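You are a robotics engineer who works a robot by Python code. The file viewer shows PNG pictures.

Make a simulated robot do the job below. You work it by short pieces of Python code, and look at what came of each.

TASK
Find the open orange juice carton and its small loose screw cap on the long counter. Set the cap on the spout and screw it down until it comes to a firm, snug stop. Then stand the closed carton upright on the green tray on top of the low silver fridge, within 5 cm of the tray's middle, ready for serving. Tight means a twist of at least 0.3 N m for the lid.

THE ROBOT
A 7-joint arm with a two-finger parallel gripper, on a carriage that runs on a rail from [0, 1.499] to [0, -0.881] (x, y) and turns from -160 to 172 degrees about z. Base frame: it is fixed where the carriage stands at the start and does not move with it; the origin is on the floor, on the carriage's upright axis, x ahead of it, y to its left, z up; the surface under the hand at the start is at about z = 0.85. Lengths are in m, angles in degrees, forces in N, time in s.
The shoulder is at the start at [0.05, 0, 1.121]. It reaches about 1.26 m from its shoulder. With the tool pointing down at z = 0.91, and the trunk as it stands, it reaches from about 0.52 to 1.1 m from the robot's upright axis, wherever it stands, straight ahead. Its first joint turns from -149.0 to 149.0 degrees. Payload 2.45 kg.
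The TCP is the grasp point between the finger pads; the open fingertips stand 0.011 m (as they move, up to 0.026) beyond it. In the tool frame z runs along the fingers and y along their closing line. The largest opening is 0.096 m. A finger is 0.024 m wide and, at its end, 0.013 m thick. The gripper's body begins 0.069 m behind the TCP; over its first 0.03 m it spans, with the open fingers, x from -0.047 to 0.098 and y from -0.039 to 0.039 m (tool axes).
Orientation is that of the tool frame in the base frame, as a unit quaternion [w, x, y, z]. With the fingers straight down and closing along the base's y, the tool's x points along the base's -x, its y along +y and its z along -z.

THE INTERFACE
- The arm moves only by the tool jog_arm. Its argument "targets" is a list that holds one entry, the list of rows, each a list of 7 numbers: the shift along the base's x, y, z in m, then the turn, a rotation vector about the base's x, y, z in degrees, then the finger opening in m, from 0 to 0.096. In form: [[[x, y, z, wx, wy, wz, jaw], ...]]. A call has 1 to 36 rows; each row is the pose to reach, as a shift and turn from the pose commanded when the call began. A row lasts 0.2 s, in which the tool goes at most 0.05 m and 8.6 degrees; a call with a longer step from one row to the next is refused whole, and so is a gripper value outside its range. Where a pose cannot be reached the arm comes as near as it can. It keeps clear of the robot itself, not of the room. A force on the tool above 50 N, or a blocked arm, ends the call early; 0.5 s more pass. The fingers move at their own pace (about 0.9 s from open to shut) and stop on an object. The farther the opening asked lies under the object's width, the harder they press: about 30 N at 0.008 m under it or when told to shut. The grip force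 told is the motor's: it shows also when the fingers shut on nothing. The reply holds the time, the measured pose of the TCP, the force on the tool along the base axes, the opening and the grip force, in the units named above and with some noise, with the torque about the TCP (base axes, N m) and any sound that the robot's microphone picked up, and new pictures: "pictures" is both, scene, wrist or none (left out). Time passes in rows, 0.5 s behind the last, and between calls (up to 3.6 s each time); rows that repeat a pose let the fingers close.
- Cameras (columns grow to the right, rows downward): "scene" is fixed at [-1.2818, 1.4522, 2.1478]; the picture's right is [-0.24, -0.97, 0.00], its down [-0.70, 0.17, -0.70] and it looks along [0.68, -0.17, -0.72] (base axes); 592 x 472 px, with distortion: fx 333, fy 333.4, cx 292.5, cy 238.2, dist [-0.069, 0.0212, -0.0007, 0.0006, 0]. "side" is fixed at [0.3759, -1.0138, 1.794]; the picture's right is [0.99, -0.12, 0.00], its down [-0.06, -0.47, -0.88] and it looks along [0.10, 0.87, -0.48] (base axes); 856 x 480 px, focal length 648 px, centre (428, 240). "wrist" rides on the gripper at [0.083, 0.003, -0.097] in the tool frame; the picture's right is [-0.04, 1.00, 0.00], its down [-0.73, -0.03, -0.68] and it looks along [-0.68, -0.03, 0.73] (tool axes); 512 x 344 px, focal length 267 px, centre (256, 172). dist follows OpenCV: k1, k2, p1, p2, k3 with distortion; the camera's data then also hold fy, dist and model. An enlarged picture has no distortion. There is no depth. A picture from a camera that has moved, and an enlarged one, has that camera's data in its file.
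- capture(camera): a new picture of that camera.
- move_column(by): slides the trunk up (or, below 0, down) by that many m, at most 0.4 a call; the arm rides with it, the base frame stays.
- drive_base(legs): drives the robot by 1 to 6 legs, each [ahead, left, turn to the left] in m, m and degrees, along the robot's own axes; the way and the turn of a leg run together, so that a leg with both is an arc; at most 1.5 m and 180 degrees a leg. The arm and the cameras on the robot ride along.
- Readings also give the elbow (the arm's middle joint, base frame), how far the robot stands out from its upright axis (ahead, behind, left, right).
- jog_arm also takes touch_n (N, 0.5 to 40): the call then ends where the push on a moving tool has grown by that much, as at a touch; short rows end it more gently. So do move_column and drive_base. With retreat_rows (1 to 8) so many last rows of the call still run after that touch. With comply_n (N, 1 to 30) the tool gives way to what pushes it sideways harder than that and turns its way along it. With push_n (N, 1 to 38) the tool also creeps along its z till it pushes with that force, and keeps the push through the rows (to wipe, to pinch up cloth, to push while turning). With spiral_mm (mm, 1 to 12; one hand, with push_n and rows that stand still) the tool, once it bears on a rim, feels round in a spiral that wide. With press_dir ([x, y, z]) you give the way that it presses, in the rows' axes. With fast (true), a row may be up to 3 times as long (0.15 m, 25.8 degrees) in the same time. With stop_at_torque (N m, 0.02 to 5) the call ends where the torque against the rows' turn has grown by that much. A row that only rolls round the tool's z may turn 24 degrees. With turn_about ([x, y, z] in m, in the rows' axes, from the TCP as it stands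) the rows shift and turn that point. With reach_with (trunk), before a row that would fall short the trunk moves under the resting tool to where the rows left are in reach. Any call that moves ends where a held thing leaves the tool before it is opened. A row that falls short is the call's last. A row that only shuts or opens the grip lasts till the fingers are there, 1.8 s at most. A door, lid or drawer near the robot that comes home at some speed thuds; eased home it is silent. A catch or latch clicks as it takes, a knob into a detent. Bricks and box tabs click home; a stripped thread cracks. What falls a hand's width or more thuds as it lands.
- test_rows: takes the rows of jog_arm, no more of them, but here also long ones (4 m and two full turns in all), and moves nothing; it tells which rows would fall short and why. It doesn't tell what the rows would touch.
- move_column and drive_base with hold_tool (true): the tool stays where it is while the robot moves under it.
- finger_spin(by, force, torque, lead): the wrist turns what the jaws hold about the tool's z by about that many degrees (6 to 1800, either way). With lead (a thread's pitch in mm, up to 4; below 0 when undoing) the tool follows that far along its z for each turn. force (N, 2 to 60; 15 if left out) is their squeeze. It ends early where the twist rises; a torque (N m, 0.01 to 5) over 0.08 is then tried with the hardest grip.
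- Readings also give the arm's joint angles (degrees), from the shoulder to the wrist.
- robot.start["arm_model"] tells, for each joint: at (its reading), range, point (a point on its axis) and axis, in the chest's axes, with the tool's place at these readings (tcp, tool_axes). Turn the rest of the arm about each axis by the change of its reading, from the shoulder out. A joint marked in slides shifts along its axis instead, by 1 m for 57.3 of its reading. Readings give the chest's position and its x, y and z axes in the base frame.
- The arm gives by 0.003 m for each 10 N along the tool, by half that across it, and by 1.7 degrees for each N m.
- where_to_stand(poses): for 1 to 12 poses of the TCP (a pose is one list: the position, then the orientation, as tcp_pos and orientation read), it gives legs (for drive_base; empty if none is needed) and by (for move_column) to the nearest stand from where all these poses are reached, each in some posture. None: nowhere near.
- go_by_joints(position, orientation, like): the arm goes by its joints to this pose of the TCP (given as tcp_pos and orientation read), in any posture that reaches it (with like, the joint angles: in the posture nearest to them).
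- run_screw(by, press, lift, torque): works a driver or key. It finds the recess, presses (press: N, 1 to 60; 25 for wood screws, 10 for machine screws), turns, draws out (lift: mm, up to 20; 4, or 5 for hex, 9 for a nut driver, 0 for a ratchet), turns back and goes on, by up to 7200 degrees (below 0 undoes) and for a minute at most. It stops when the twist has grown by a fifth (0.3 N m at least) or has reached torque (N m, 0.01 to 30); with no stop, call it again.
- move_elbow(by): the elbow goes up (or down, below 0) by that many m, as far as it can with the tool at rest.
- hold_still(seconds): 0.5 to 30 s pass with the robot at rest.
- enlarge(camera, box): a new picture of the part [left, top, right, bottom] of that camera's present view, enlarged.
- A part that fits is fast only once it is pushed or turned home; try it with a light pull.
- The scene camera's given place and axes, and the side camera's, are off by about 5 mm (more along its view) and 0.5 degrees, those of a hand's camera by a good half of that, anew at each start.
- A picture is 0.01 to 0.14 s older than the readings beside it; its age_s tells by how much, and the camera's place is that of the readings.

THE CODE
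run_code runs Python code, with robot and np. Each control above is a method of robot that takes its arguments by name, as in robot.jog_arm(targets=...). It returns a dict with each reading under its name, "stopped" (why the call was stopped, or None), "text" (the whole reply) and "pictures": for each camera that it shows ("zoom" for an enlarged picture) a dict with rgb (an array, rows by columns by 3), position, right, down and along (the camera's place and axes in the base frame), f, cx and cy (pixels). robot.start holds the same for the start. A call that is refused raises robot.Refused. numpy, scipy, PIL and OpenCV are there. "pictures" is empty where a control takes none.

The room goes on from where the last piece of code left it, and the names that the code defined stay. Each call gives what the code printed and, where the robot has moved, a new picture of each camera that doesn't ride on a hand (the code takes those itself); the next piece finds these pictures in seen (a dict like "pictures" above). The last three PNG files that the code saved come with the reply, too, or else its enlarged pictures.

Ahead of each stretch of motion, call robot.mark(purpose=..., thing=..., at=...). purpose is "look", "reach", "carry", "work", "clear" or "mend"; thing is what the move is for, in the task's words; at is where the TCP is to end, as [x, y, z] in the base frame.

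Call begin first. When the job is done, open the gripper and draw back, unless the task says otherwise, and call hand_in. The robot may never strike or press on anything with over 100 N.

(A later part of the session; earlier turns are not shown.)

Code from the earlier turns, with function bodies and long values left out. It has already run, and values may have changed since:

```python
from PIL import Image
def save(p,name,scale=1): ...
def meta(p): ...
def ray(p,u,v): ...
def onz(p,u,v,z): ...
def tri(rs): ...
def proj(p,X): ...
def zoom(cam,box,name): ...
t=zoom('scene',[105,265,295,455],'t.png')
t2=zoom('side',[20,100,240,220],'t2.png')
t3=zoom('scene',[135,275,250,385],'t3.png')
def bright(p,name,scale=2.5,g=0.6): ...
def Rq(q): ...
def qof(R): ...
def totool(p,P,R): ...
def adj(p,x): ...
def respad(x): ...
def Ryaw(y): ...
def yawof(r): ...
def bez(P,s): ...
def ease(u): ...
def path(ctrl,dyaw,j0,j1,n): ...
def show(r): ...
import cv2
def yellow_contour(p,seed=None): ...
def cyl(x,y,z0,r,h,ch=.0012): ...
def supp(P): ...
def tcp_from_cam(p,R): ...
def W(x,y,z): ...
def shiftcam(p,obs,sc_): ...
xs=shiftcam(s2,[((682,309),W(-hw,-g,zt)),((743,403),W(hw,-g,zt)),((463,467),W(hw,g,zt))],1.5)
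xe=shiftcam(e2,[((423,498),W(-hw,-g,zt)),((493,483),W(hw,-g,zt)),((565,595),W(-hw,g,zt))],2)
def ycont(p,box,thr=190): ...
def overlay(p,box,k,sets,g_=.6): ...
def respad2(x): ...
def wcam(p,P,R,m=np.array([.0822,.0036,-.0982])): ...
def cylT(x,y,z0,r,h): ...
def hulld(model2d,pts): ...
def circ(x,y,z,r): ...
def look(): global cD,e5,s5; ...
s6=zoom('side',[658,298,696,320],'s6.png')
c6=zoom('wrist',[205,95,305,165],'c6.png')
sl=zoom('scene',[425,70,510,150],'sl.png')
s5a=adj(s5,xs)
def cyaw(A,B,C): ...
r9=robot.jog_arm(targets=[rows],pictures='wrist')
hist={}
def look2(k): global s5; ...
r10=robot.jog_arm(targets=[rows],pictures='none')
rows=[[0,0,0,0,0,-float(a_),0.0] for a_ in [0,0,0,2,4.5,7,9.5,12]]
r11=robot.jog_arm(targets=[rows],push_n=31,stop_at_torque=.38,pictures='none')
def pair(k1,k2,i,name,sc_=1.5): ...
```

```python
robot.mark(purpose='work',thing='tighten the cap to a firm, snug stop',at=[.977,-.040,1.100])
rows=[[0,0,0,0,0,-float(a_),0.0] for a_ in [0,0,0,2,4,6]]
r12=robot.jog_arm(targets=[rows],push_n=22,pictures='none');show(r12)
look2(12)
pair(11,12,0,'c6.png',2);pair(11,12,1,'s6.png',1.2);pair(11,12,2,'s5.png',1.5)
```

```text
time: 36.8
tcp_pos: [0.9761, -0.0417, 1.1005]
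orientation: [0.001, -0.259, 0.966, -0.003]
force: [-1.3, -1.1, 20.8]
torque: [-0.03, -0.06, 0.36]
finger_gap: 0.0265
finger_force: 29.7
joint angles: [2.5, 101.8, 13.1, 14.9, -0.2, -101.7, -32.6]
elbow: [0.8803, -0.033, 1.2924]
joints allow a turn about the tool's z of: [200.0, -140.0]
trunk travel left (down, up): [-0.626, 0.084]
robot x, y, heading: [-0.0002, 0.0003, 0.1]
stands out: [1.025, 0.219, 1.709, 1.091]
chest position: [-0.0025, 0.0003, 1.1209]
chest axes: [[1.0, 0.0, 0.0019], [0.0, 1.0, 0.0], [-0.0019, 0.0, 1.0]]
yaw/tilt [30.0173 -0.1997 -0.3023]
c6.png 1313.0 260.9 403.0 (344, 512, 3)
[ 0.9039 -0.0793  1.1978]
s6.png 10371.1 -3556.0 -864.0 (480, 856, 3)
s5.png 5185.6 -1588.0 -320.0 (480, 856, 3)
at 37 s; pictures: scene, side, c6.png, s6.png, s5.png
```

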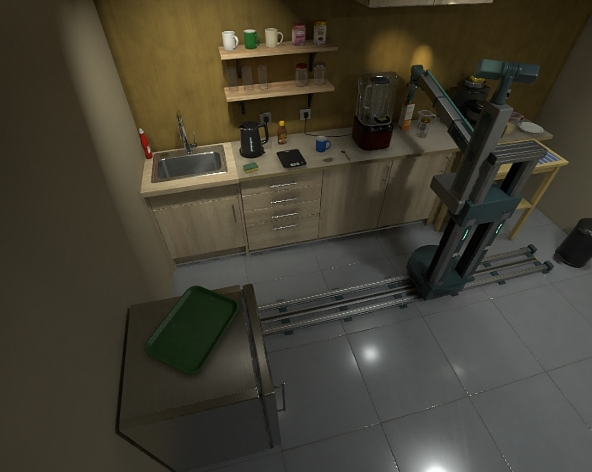

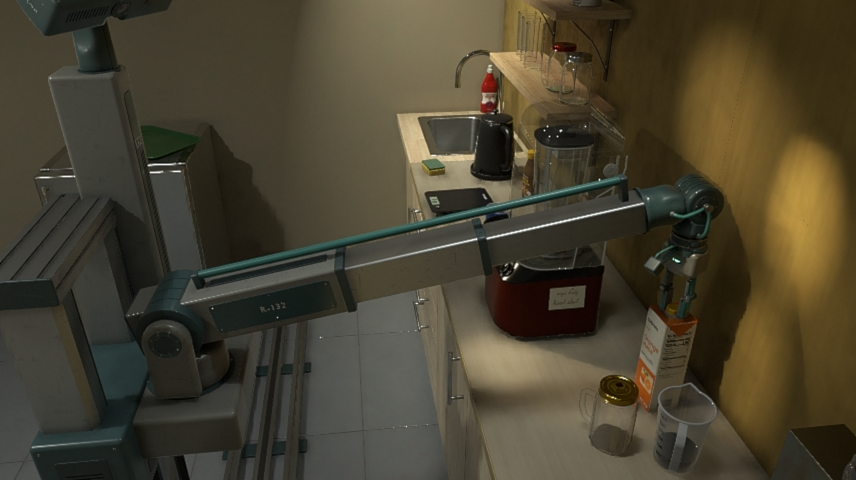

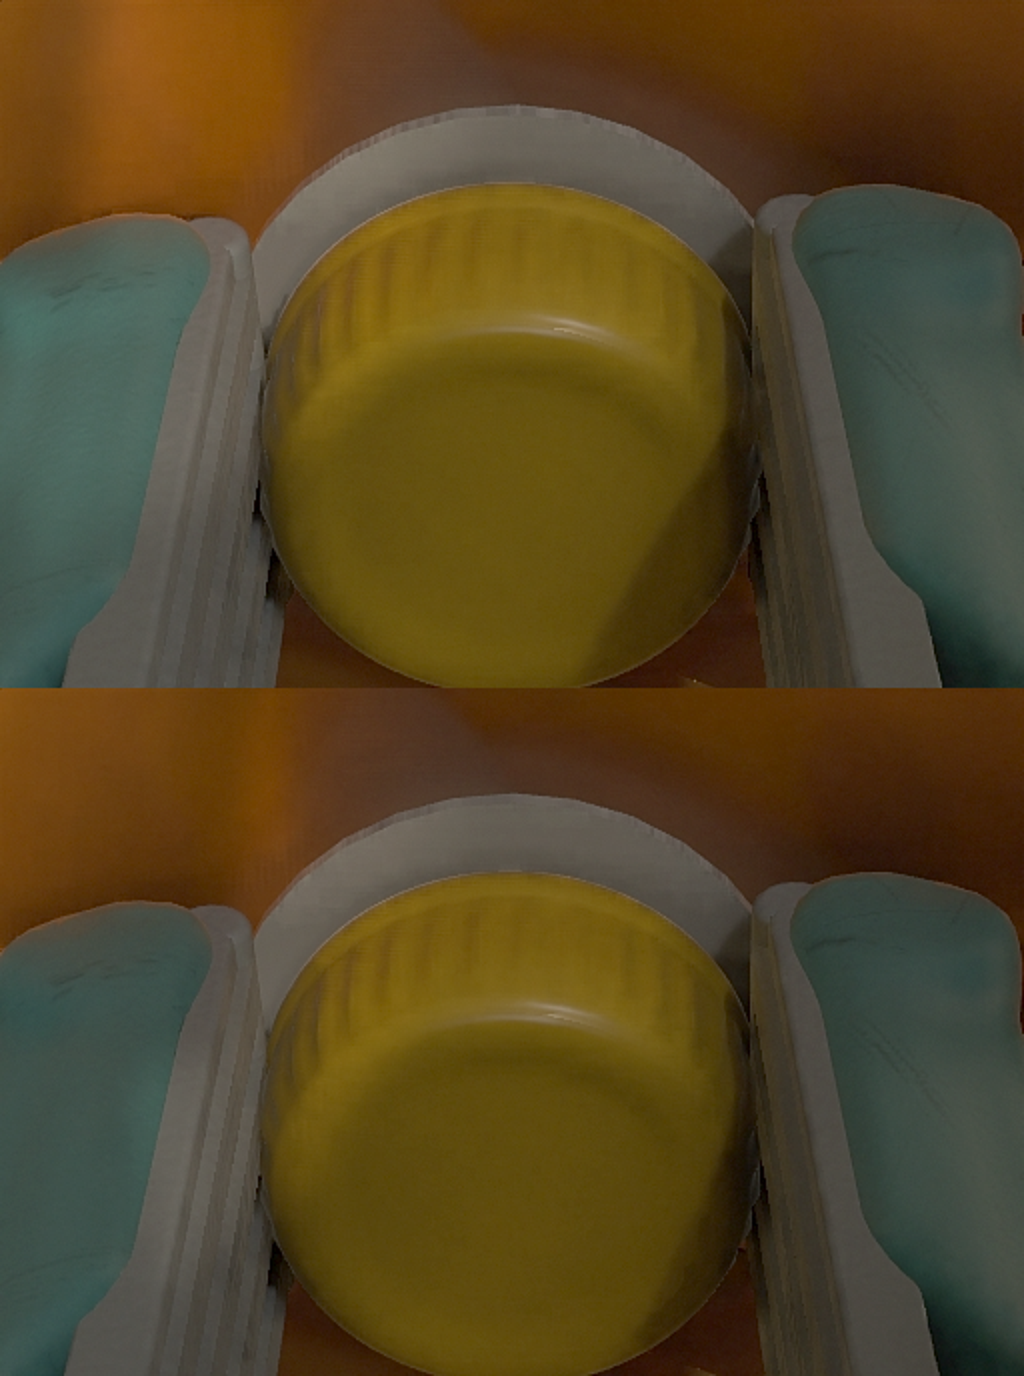

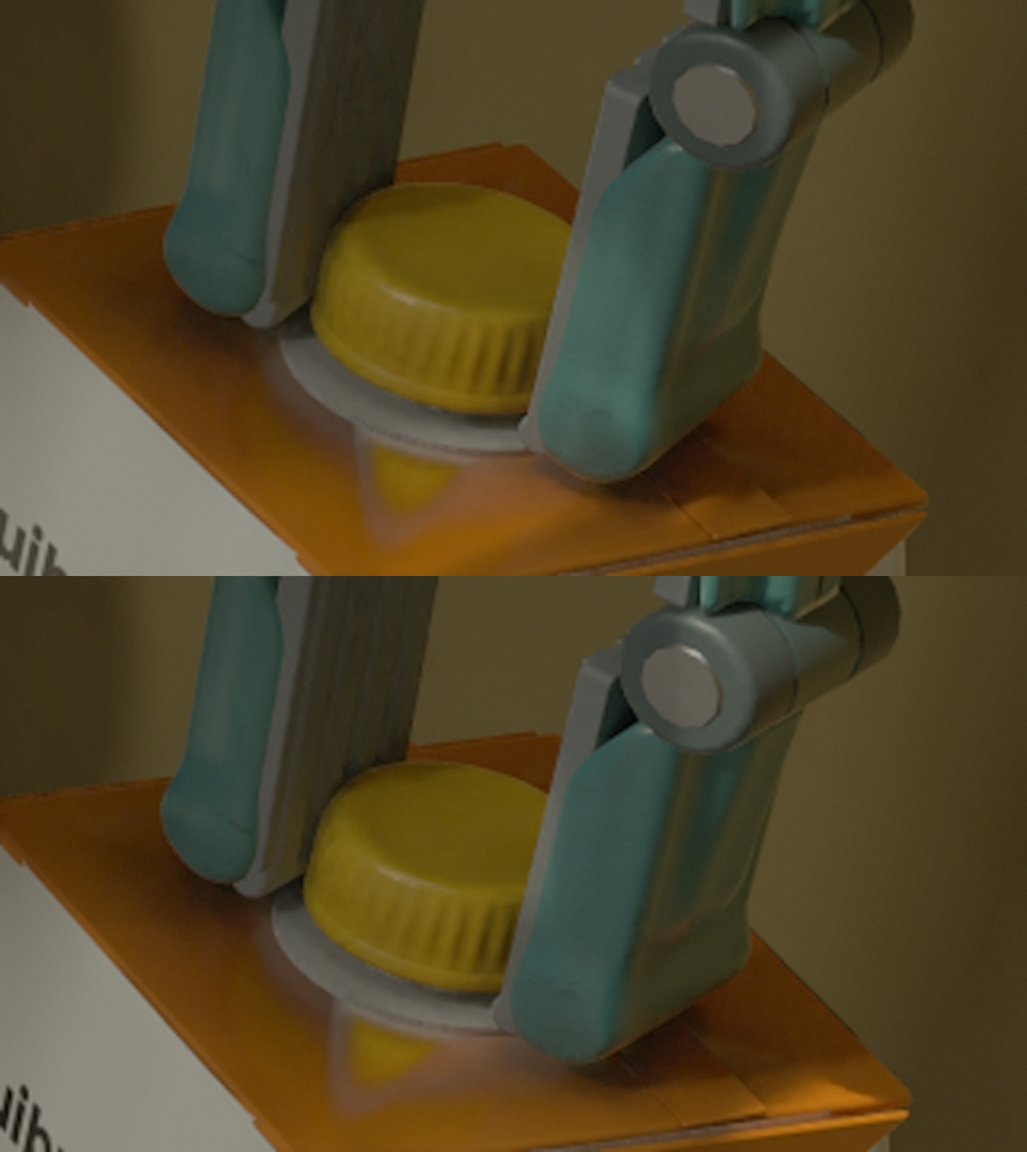

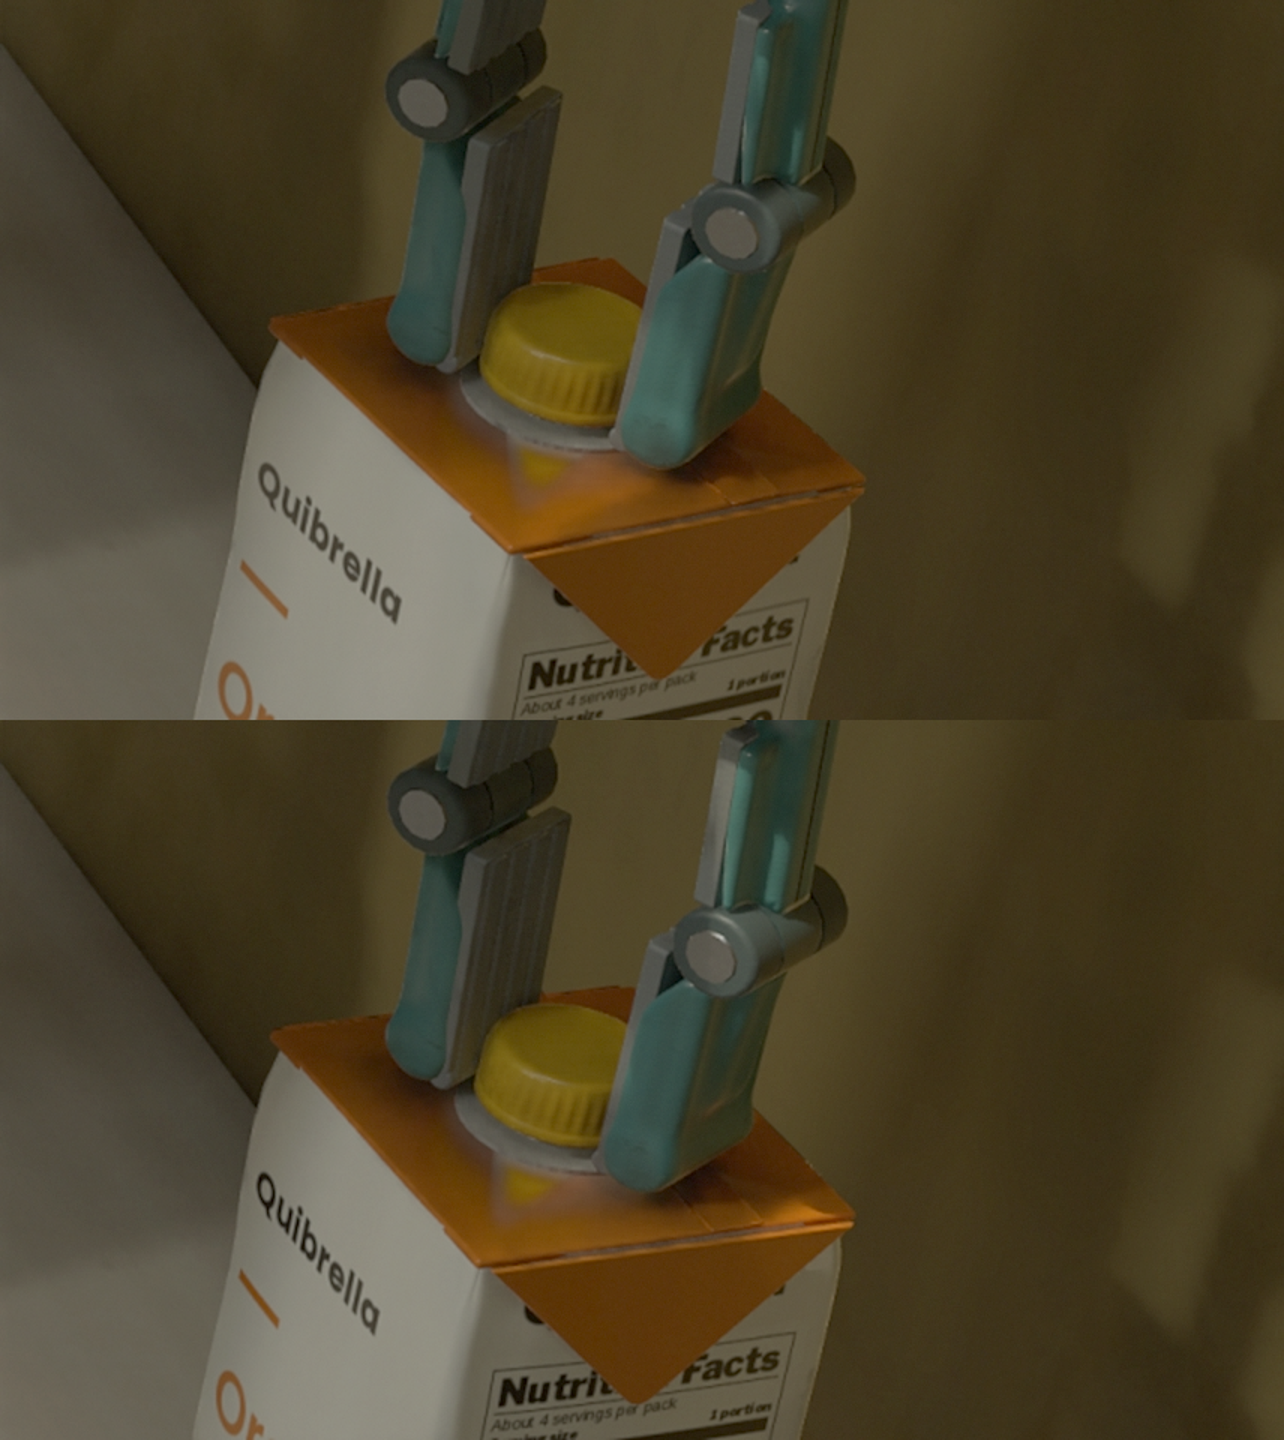

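```python
r13=robot.hold_still(seconds=.5);show(r13)
s5a=adj(hist[12][2],xs)
k=1.5/ (1284/856)
print(cyaw((272,1033-720),(481,1265-720),(854,1215-720)))
print(robot.where_to_stand(poses=[[-.478,1.696,1.06]+qof(Ryaw(130)),[-.478,1.696,1.14]+qof(Ryaw(130))])['text'])
```

```text
time: 37.3
tcp_pos: [0.9761, -0.0417, 1.1005]
orientation: [0.002, -0.258, 0.966, -0.001]
force: [-0.5, -1.7, 21.5]
mean force: [-0.67, -1.14, 20.61]
torque: [-0.07, -0.04, 0.28]
finger_gap: 0.0265
finger_force: 29.8
joint angles: [2.5, 101.8, 13.1, 14.9, -0.1, -101.7, -32.5]
elbow: [0.8803, -0.033, 1.2924]
trunk travel left (down, up): [-0.626, 0.084]
robot x, y, heading: [-0.0002, 0.0003, 0.1]
stands out: [1.025, 0.219, 1.709, 1.091]
chest position: [-0.0025, 0.0003, 1.121]
chest axes: [[1.0, 0.0, 0.0019], [0.0, 1.0, 0.0], [-0.0019, 0.0, 1.0]]
yaw/tilt [29.907  -0.251  -0.0516]
(np.float64(4.9698725132300865), np.float64(5.177793414439893), array([ 0.9743, -0.0414,  1.0711]), np.float64(0.06578569914594197), np.float64(0.06509564547354128))
legs: [[0.0001, 1.0499, 0.0], [0.0, 0.0, 60.0]]
by: 0.0
at 37 s; pictures: scene, side
```

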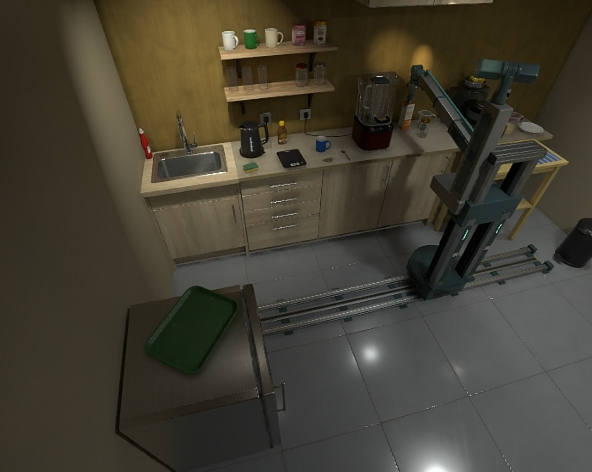

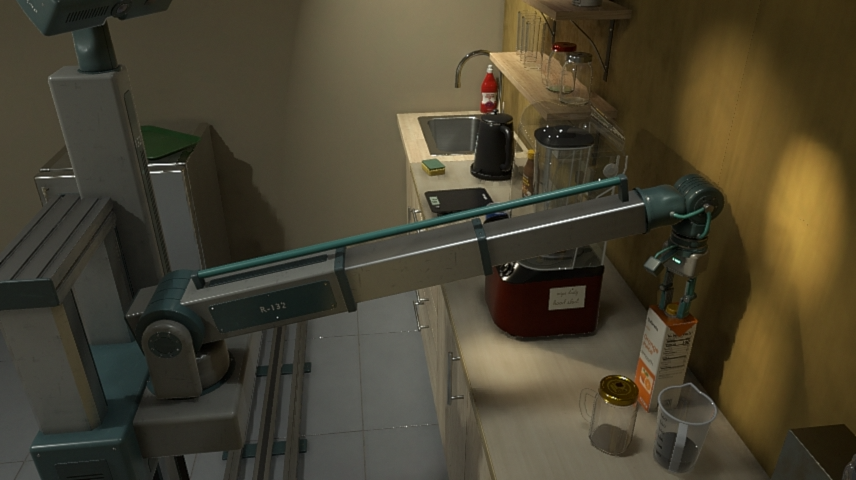

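```python
robot.mark(purpose='work',thing='tighten the cap to a firm, snug stop',at=[.976,-.041,1.100])
rows=[[0,0,0,0,0,-float(a_),0.0] for a_ in [0,1.5,3.5,5.5]]
r14=robot.jog_arm(targets=[rows],push_n=26,pictures='none');show(r14)
look2(14)
pair(12,14,0,'c6.png',2);pair(12,14,1,'s6.png',1.2);bright(s5,'s5.png',1.5,.6)
```

```text
time: 38.6
tcp_pos: [0.9763, -0.0404, 1.0993]
orientation: [0.003, -0.213, 0.977, -0.004]
force: [-1.7, -0.6, 23.2]
torque: [0.03, 0.04, 0.42]
finger_gap: 0.0266
finger_force: 29.8
joint angles: [2.5, 101.8, 13.1, 14.9, -0.2, -101.5, -27.1]
elbow: [0.8823, -0.0342, 1.2954]
joints allow a turn about the tool's z of: [190.0, -140.0]
trunk travel left (down, up): [-0.626, 0.084]
robot x, y, heading: [-0.0002, 0.0003, 0.1]
stands out: [1.025, 0.219, 1.709, 1.091]
chest position: [-0.0029, 0.0004, 1.121]
chest axes: [[1.0, 0.0001, 0.0023], [-0.0001, 1.0, -0.0001], [-0.0023, 0.0001, 1.0]]
yaw/tilt [24.5963 -0.4335 -0.3746]
c6.png 1313.0 260.9 403.0 (344, 512, 3)
[ 0.8988 -0.0703  1.1979]
s6.png 10371.1 -3556.0 -864.0 (480, 856, 3)
s5.png 5185.6 -1588.0 -320.0 (480, 856, 3)
at 39 s; pictures: scene, side, c6.png, s6.png, s5.png
```

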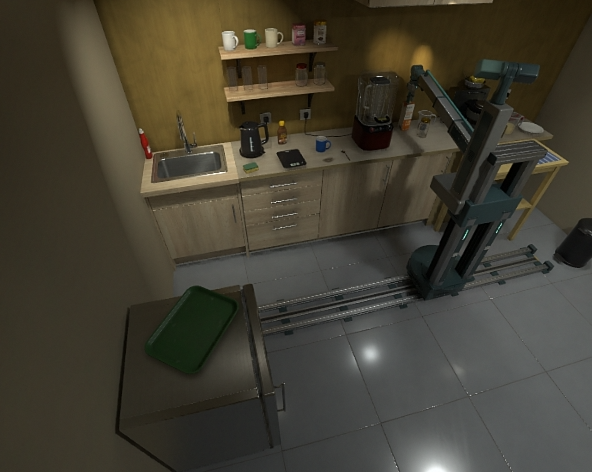

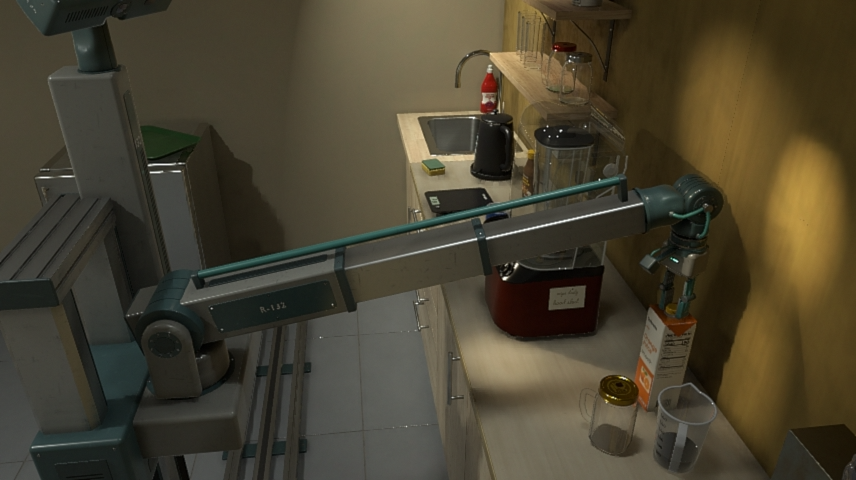

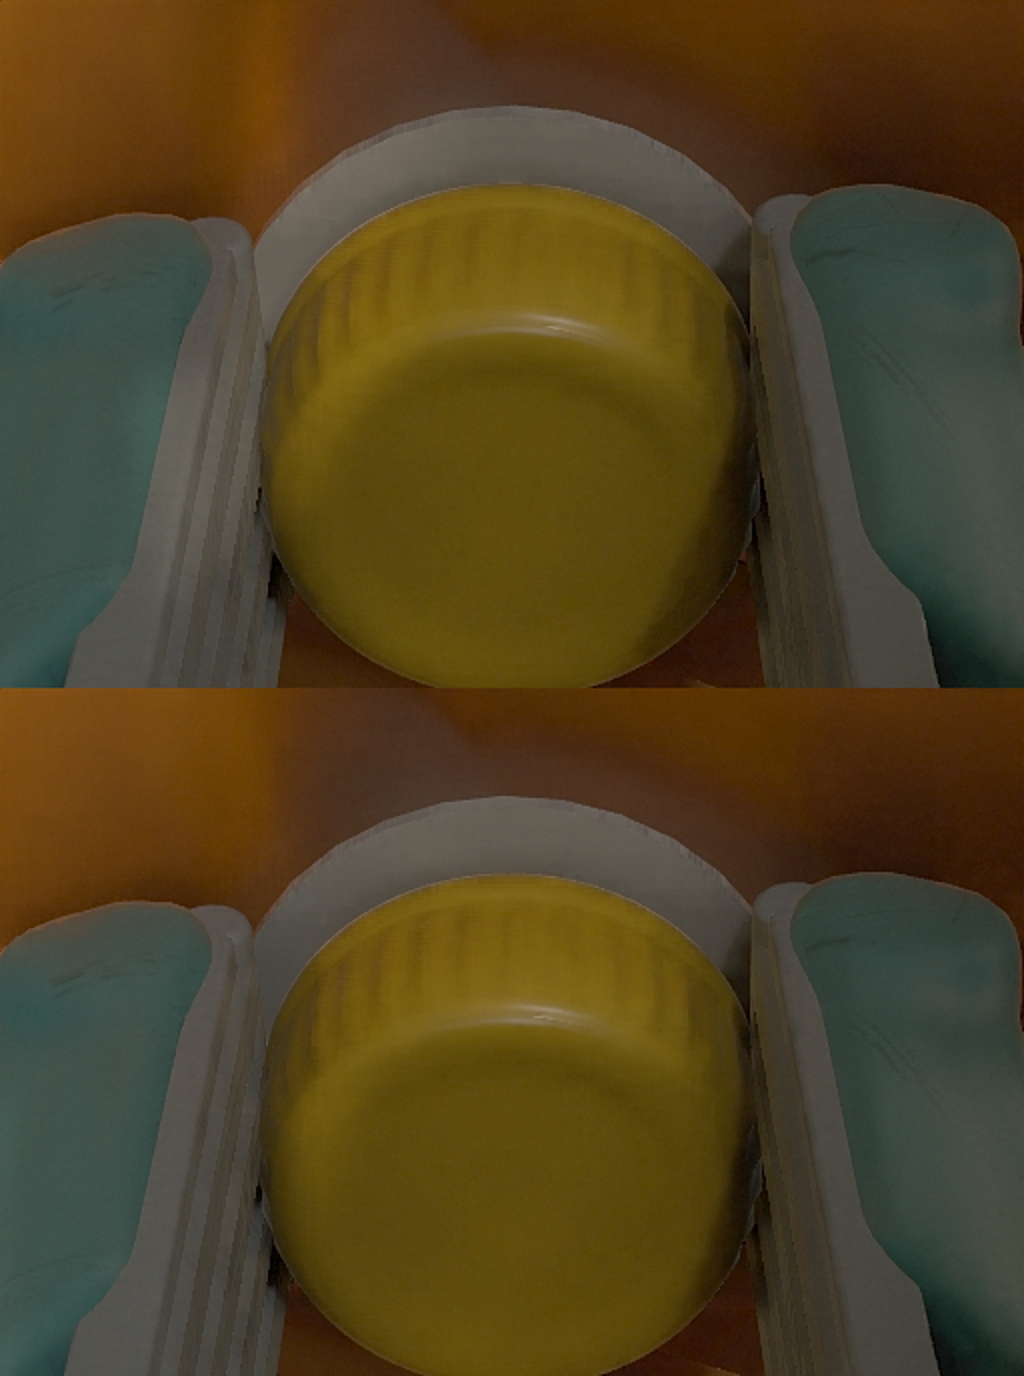

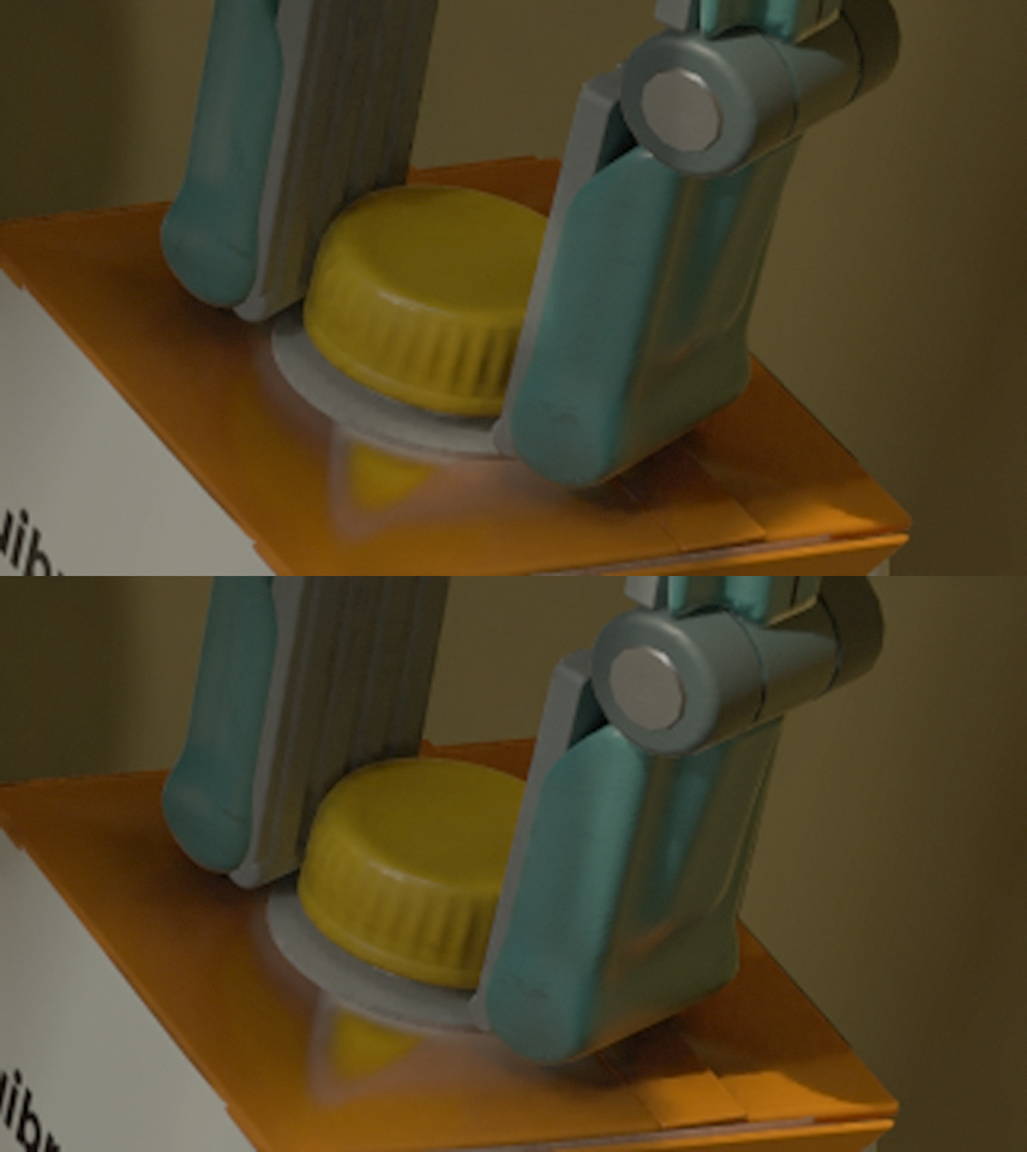

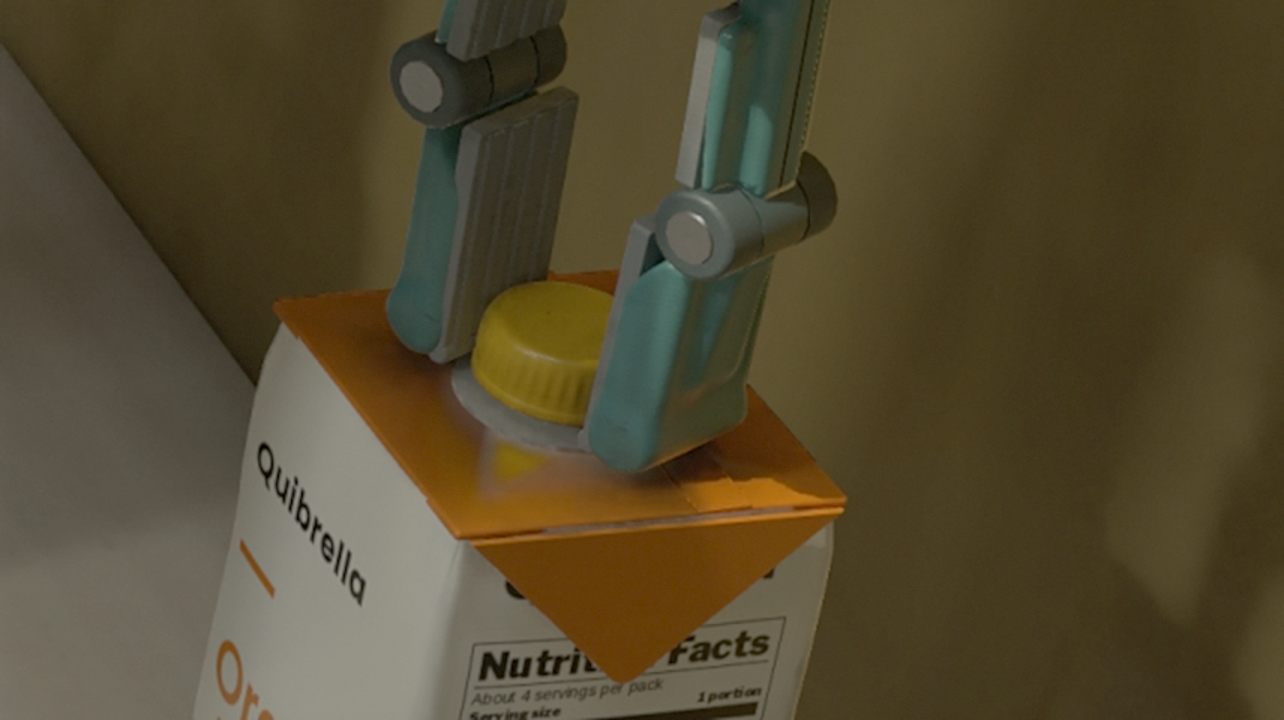

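```python
s5a=adj(hist[14][2],xs)
cy_=cyaw((274,303),(458,538),(846,501));print(cy_)
dy=(cy_[0]+cy_[1])/2-23.8
robot.mark(purpose='reach',thing='closed orange juice carton',at=[.9755,-.040,1.050])
rows=[[0,0,.005,0,0,0,0.],[0,0,.009,0,0,0,0.],[0,0,.009,0,0,0,.040]]
for i in range(1,5):
    f_=i/4;rows.append([-.0018*f_,.0008*f_,.013,0,0,float(dy*f_),.096])
for z in(.011,.002,-.012,-.026,-.035,-.0385):
    rows.append([-.0018,.0008,z,0,0,float(dy),.096])
r15=robot.jog_arm(targets=[rows],pictures='wrist');show(r15)
bright(r15['pictures']['wrist'],'w.png',2,.7)
s7=zoom('side',[620,270,740,360],'s7.png');bright(s7,'s7.png',1.5,.6)
```

```text
(np.float64(1.190574888709861), np.float64(1.9940058058050065), array([ 0.9741, -0.0407,  1.0711]), np.float64(0.06610287952174217), np.float64(0.06560060940743494))
time: 41.7
tcp_pos: [0.9772, -0.0401, 1.0496]
orientation: [0.001, -0.015, 1.0, -0.002]
force: [0.2, 0.1, -1.0]
torque: [0.04, 0.0, -0.05]
finger_gap: 0.0957
finger_force: 0.0
joint angles: [2.4, 98.9, 12.8, 14.6, -0.2, -98.8, -4.1]
elbow: [0.8809, -0.0357, 1.2482]
joints allow a turn about the tool's z of: [170.0, -160.0]
trunk travel left (down, up): [-0.626, 0.084]
robot x, y, heading: [-0.0002, 0.0003, 0.1]
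stands out: [1.024, 0.218, 1.709, 1.091]
chest position: [-0.0008, -0.0002, 1.1201]
chest axes: [[1.0, 0.0, 0.0], [0.0, 1.0, 0.0], [0.0, 0.0, 1.0]]
yaw/tilt [ 1.7185 -0.118  -0.2274]
s7.png 3457.0 -916.0 -160.0 (480, 856, 3)
at 42 s; pictures: scene, side, w.png, s7.png
```

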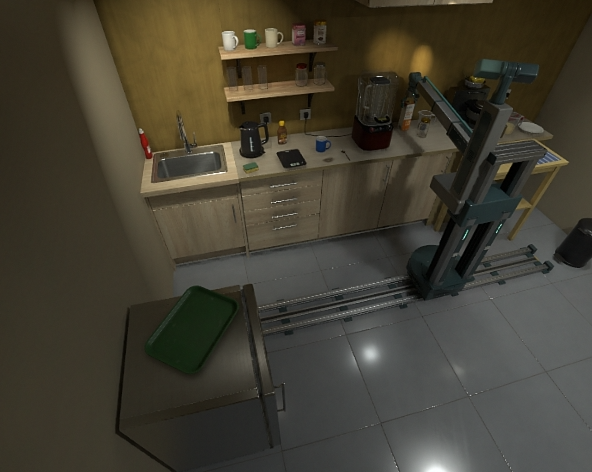

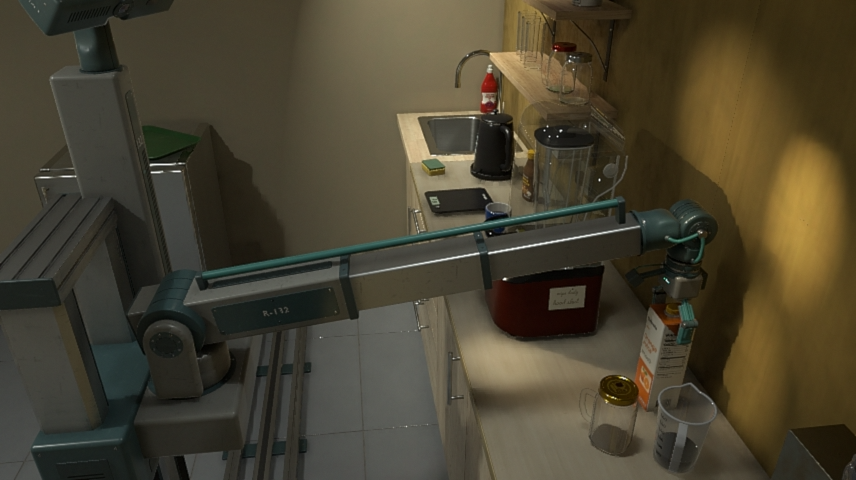

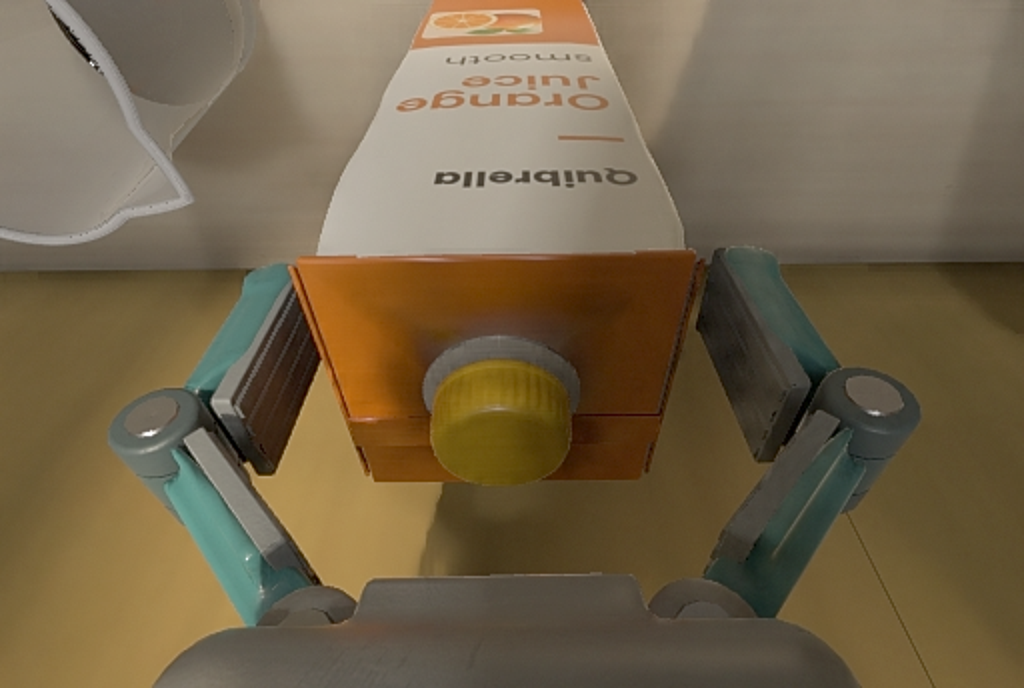

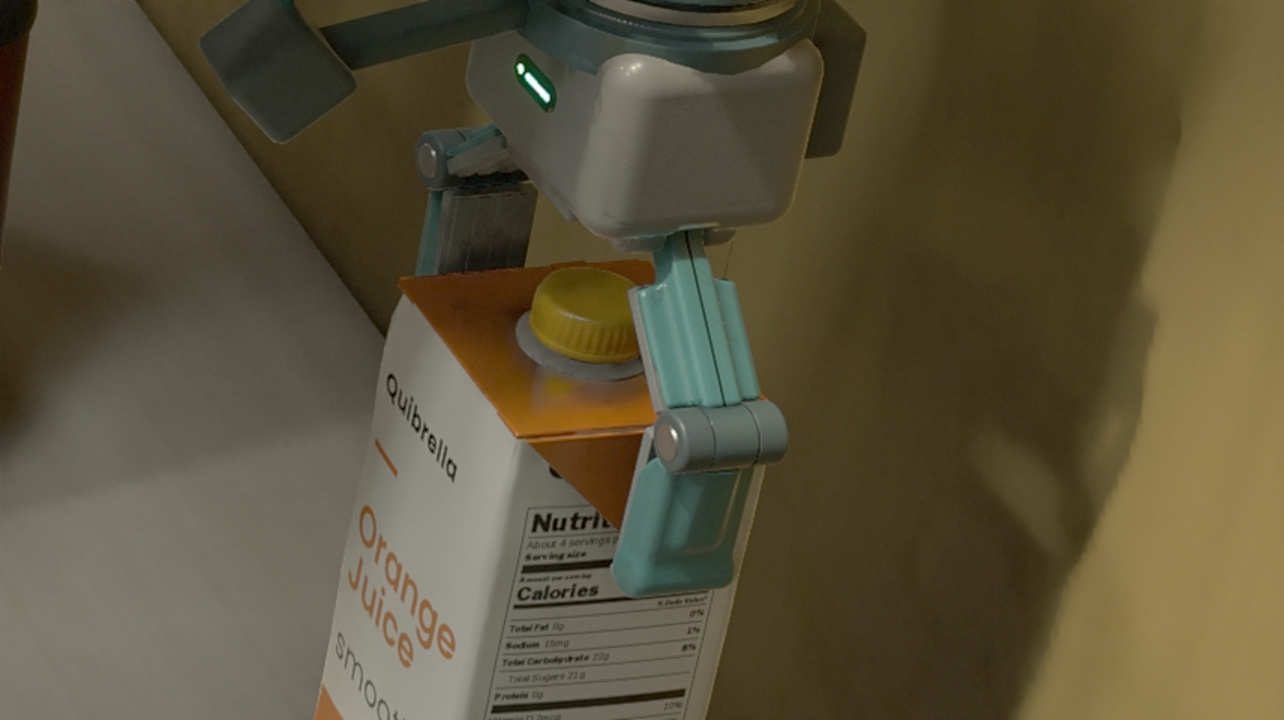

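```python
robot.mark(purpose='reach',thing='closed orange juice carton',at=[.9765,-.040,1.050])
r16=robot.jog_arm(targets=[[[0,0,0,0,0,0,.055]]],pictures='none');show(r16)
if r16['stopped'] is None and .058<r16['finger_gap']<.075 and r16['finger_force']>20:
    P=np.array([.9765,-.040,1.0497]);goal=np.array([.55,0.0,1.125]);dl=goal-P
    rows=path([[0,0,.07],[-.01,.025,.085],[-.16,.07,.08],dl],0,.055,.055,21)
    print((np.array(rows)[:,:3]+P)[::2])
    robot.mark(purpose='carry',thing='closed carton to the green tray',at=[-.478,1.696,1.055])
    r17=robot.jog_arm(targets=[rows],pictures='wrist');show(r17)
    bright(r17['pictures']['wrist'],'w.png',2,.7)
    s8=zoom('side',[370,220,600,440],'s8.png');bright(s8,'s8.png',1.5,.6)
```

```text
time: 42.7
tcp_pos: [0.9778, -0.0395, 1.0486]
orientation: [0.001, -0.015, 1.0, -0.002]
force: [0.0, -1.9, 1.6]
mean force: [-0.37, -0.57, 0.18]
torque: [0.04, 0.04, -0.03]
finger_gap: 0.0682
finger_force: 29.5
joint angles: [2.4, 98.9, 12.8, 14.6, -0.2, -98.8, -4.1]
elbow: [0.8749, -0.0351, 1.2513]
joints allow a turn about the tool's z of: [170.0, -160.0]
trunk travel left (down, up): [-0.626, 0.084]
robot x, y, heading: [-0.0002, 0.0003, 0.1]
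stands out: [1.024, 0.219, 1.709, 1.091]
chest position: [-0.0008, -0.0003, 1.1201]
chest axes: [[1.0, -0.0001, 0.0], [0.0001, 1.0, 0.0001], [0.0, -0.0001, 1.0]]
yaw/tilt [ 1.7185 -0.118  -0.2274]
max step 0.0453753570856282 0.0
[[ 0.9765 -0.04    1.0515]
 [ 0.9762 -0.0395  1.0642]
 [ 0.9738 -0.037   1.0834]
 [ 0.9641 -0.0307  1.1025]
 [ 0.9392 -0.0201  1.117 ]
 [ 0.892  -0.0074  1.1253]
 [ 0.821   0.0035  1.1284]
 [ 0.7334  0.0089  1.1281]
 [ 0.6449  0.0077  1.1267]
 [ 0.5767  0.0028  1.1255]
 [ 0.55    0.      1.125 ]]
time: 47.5
tcp_pos: [0.5501, -0.0007, 1.1226]
orientation: [0.001, -0.015, 1.0, -0.002]
force: [0.0, 0.3, -9.3]
torque: [-0.02, -0.01, 0.01]
finger_gap: 0.0682
finger_force: 29.2
joint angles: [0.0, 113.6, 1.7, 3.2, -0.2, -113.6, -1.8]
elbow: [0.4611, 0.0009, 1.2994]
joints allow a turn about the tool's z of: [170.0, -170.0]
trunk travel left (down, up): [-0.626, 0.084]
robot x, y, heading: [-0.0002, 0.0003, 0.1]
stands out: [0.598, 0.218, 1.709, 1.091]
chest position: [-0.0004, -0.0002, 1.12]
chest axes: [[1.0, 0.0, -0.0005], [0.0, 1.0, 0.0], [0.0005, 0.0, 1.0]]
yaw/tilt [ 1.7185 -0.118  -0.2274]
s8.png 1414.2 303.6 43.6 (480, 856, 3)
at 47 s; pictures: scene, side, w.png, s8.png
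```

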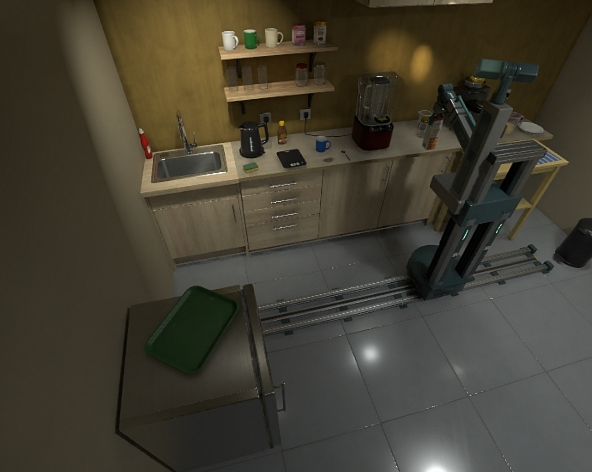

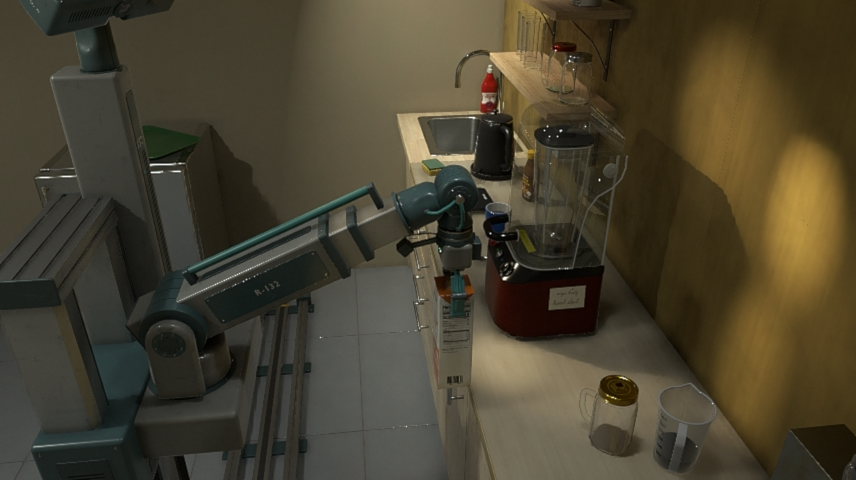

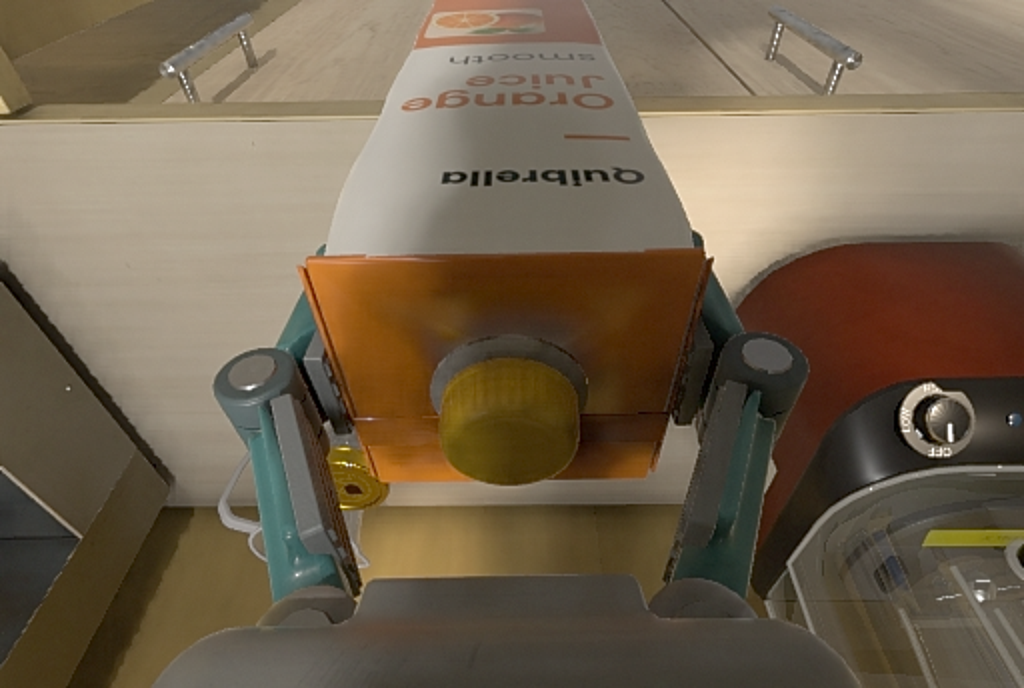

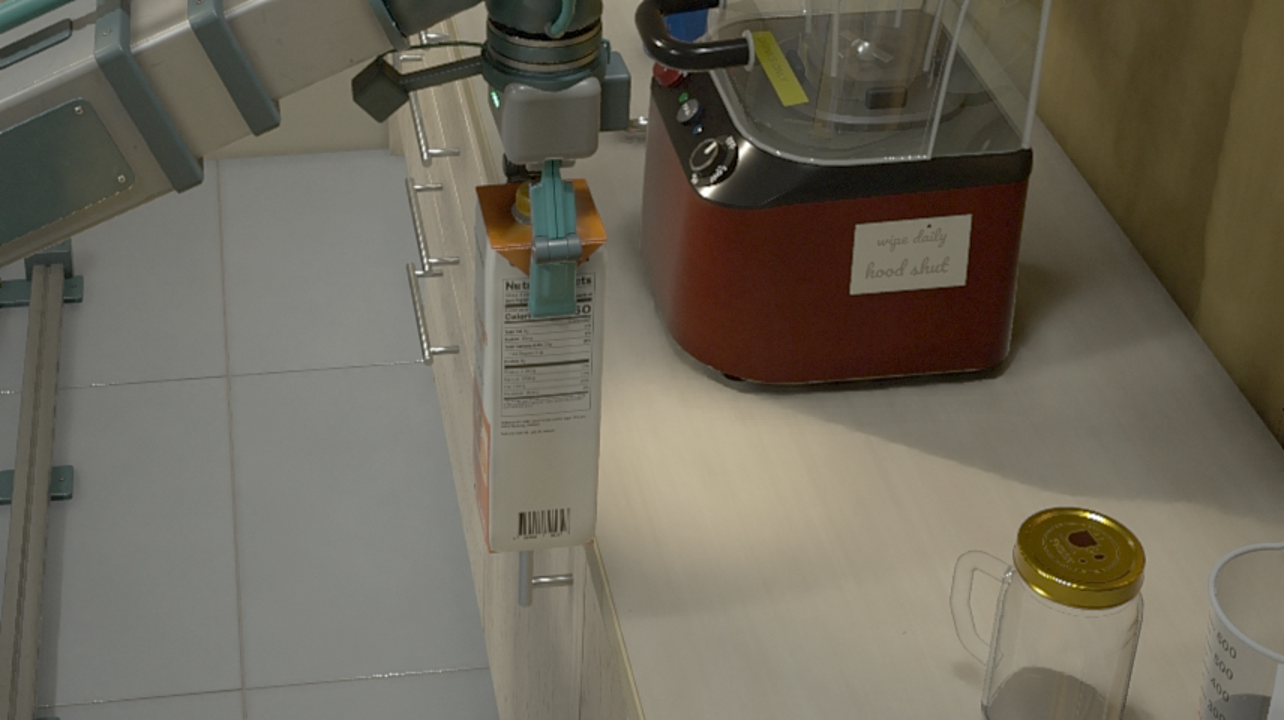

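```python
for n,p2,p1 in [('f+',(645,255),(400,49)),('f-',(78,278),(441,320)),('b+',(733,95),(133,98)),('tray far',(704,155),(290,51))]:
    print(n,tri([ray(adj(t2,xs),*p2),ray(adj(t,xe),*p1)]))
robot.mark(purpose='carry',thing='closed carton to the green tray',at=[-.478,1.696,1.055])
r18=robot.drive_base(legs=[[0,1.1,75]]);show(r18)
```

```text
f+ (array([-0.28  ,  1.4715,  0.8401]), [np.float64(0.001730738208747715), np.float64(0.0017307382087477035)])
f- (array([-0.821 ,  1.4756,  0.8402]), [np.float64(0.005325440868031967), np.float64(0.005325440868032146)])
b+ (array([-0.2783,  1.9834,  0.8433]), [np.float64(0.004972520599017022), np.float64(0.004972520599017011)])
tray far (array([-0.2555,  1.6832,  0.8705]), [np.float64(0.001524528003761824), np.float64(0.001524528003761763)])
time: 53.0
tcp_pos: [0.1168, 1.3195, 1.1212]
orientation: [0.001, -0.64, 0.768, 0.0]
force: [1.2, 0.5, -8.9]
torque: [0.03, 0.04, 0.04]
finger_gap: 0.0682
finger_force: 30.0
joint angles: [0.0, 113.7, 1.7, 3.2, -0.2, -113.6, -1.8]
elbow: [0.0957, 1.2282, 1.3011]
trunk travel left (down, up): [-0.626, 0.084]
robot x, y, heading: [-0.0013, 0.7811, 77.8]
stands out: [0.933, 1.856, 0.313, 0.511]
chest position: [0.0013, 0.7815, 1.1208]
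chest axes: [[0.2095, 0.9778, -0.0009], [-0.9778, 0.2095, 0.0007], [0.0009, 0.0007, 1.0]]
cut short: leg 1
yaw/tilt [79.6112 -0.0881  0.0734]
at 53 s; pictures: scene, side
```

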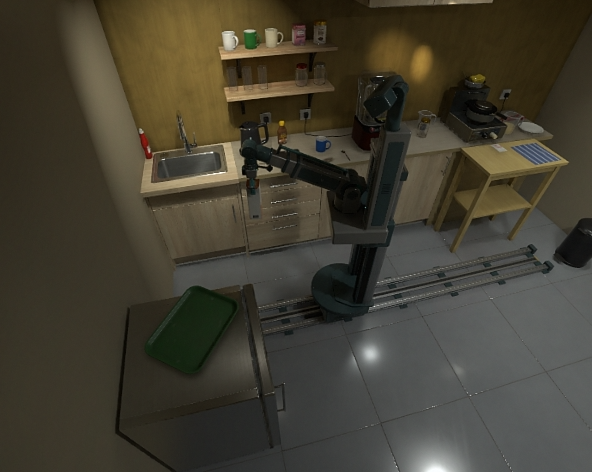

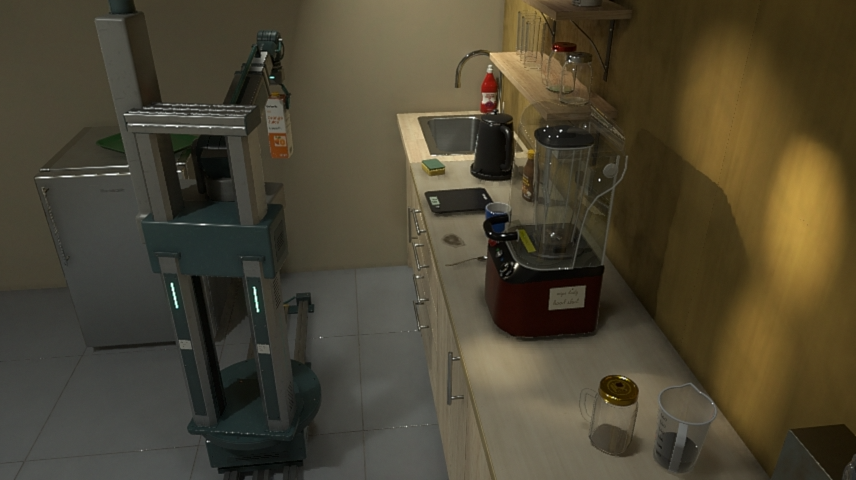

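```python
e9=zoom('scene',[225,165,290,228],'e9.png');s9=zoom('side',[80,85,310,175],'s9.png')
P=np.array(r18['tcp_pos']);R=Rq(r18['orientation'])
box=np.array([P+R.apply([x,y,z]) for x in(-.033,.033) for y in(-.033,.033) for z in(-.022,.1995)])
def ov2(p,k,sets):
    im=overlay(p,(0,0,p['rgb'].shape[1],p['rgb'].shape[0]),k,[])
    for pts,col in sets:
        for u,v in pts: cv2.circle(im,(int(u*k),int(v*k)),3,col,-1)
    return Image.fromarray(im)
ov2(e9,2,[(proj(e9,box),(255,0,0)),(proj(adj(e9,xe),box),(0,255,0))]).save('e9.png')
ov2(s9,2,[(proj(s9,box),(255,0,0)),(proj(adj(s9,xs),box),(0,255,0))]).save('s9.png')
hsv=cv2.cvtColor(cv2.GaussianBlur(t3['rgb'],(5,5),0),cv2.COLOR_RGB2HSV)
m=((hsv[...,0]>38)&(hsv[...,0]<80)&(hsv[...,1]>60)).astype(np.uint8);m=cv2.morphologyEx(m,cv2.MORPH_OPEN,np.ones((5,5),np.uint8))
ct=max(cv2.findContours(m,cv2.RETR_EXTERNAL,cv2.CHAIN_APPROX_NONE)[0],key=cv2.contourArea)[:,0,:]
for p in(t3,adj(t3,xe)):
    print(cv2.minAreaRect(np.array([onz(p,u,v,.866)[:2] for u,v in ct],np.float32)))
goal=np.array([-.474,1.694,1.085]);dl=goal-P
rows=path([[-.16,.13,0],[dl[0]+.12,dl[1]-.04,.005],[dl[0],dl[1],0],dl],40,.055,.055,36)
print((np.array(rows)[:,:3]+P)[::3]);print(robot.test_rows(targets=[rows])['text'])
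```

```text
e9.png 2504.8 560.9 552.7 (476, 592, 3)
s9.png 2412.4 1295.2 649.4 (480, 856, 3)
((-0.4826696515083313, 1.692768931388855), (0.28937771916389465, 0.37983784079551697), 53.06224822998047)
((-0.4671976566314697, 1.6932220458984375), (0.2915922701358795, 0.3824266791343689), 53.11979293823242)
max step 0.039985795670802994 1.664951989026065
[[ 0.1153  1.3207  1.1212]
 [ 0.0938  1.3378  1.1212]
 [ 0.0461  1.3743  1.1214]
 [-0.0275  1.4275  1.1219]
 [-0.1205  1.4912  1.1222]
 [-0.2208  1.5557  1.1219]
 [-0.3137  1.6117  1.1199]
 [-0.3872  1.6526  1.1157]
 [-0.4361  1.6774  1.1089]
 [-0.4621  1.6893  1.1005]
 [-0.472   1.6933  1.0921]
 [-0.4739  1.694   1.0863]]
every row is in reach
at 53 s; pictures: scene, side, e9.png, s9.png
```

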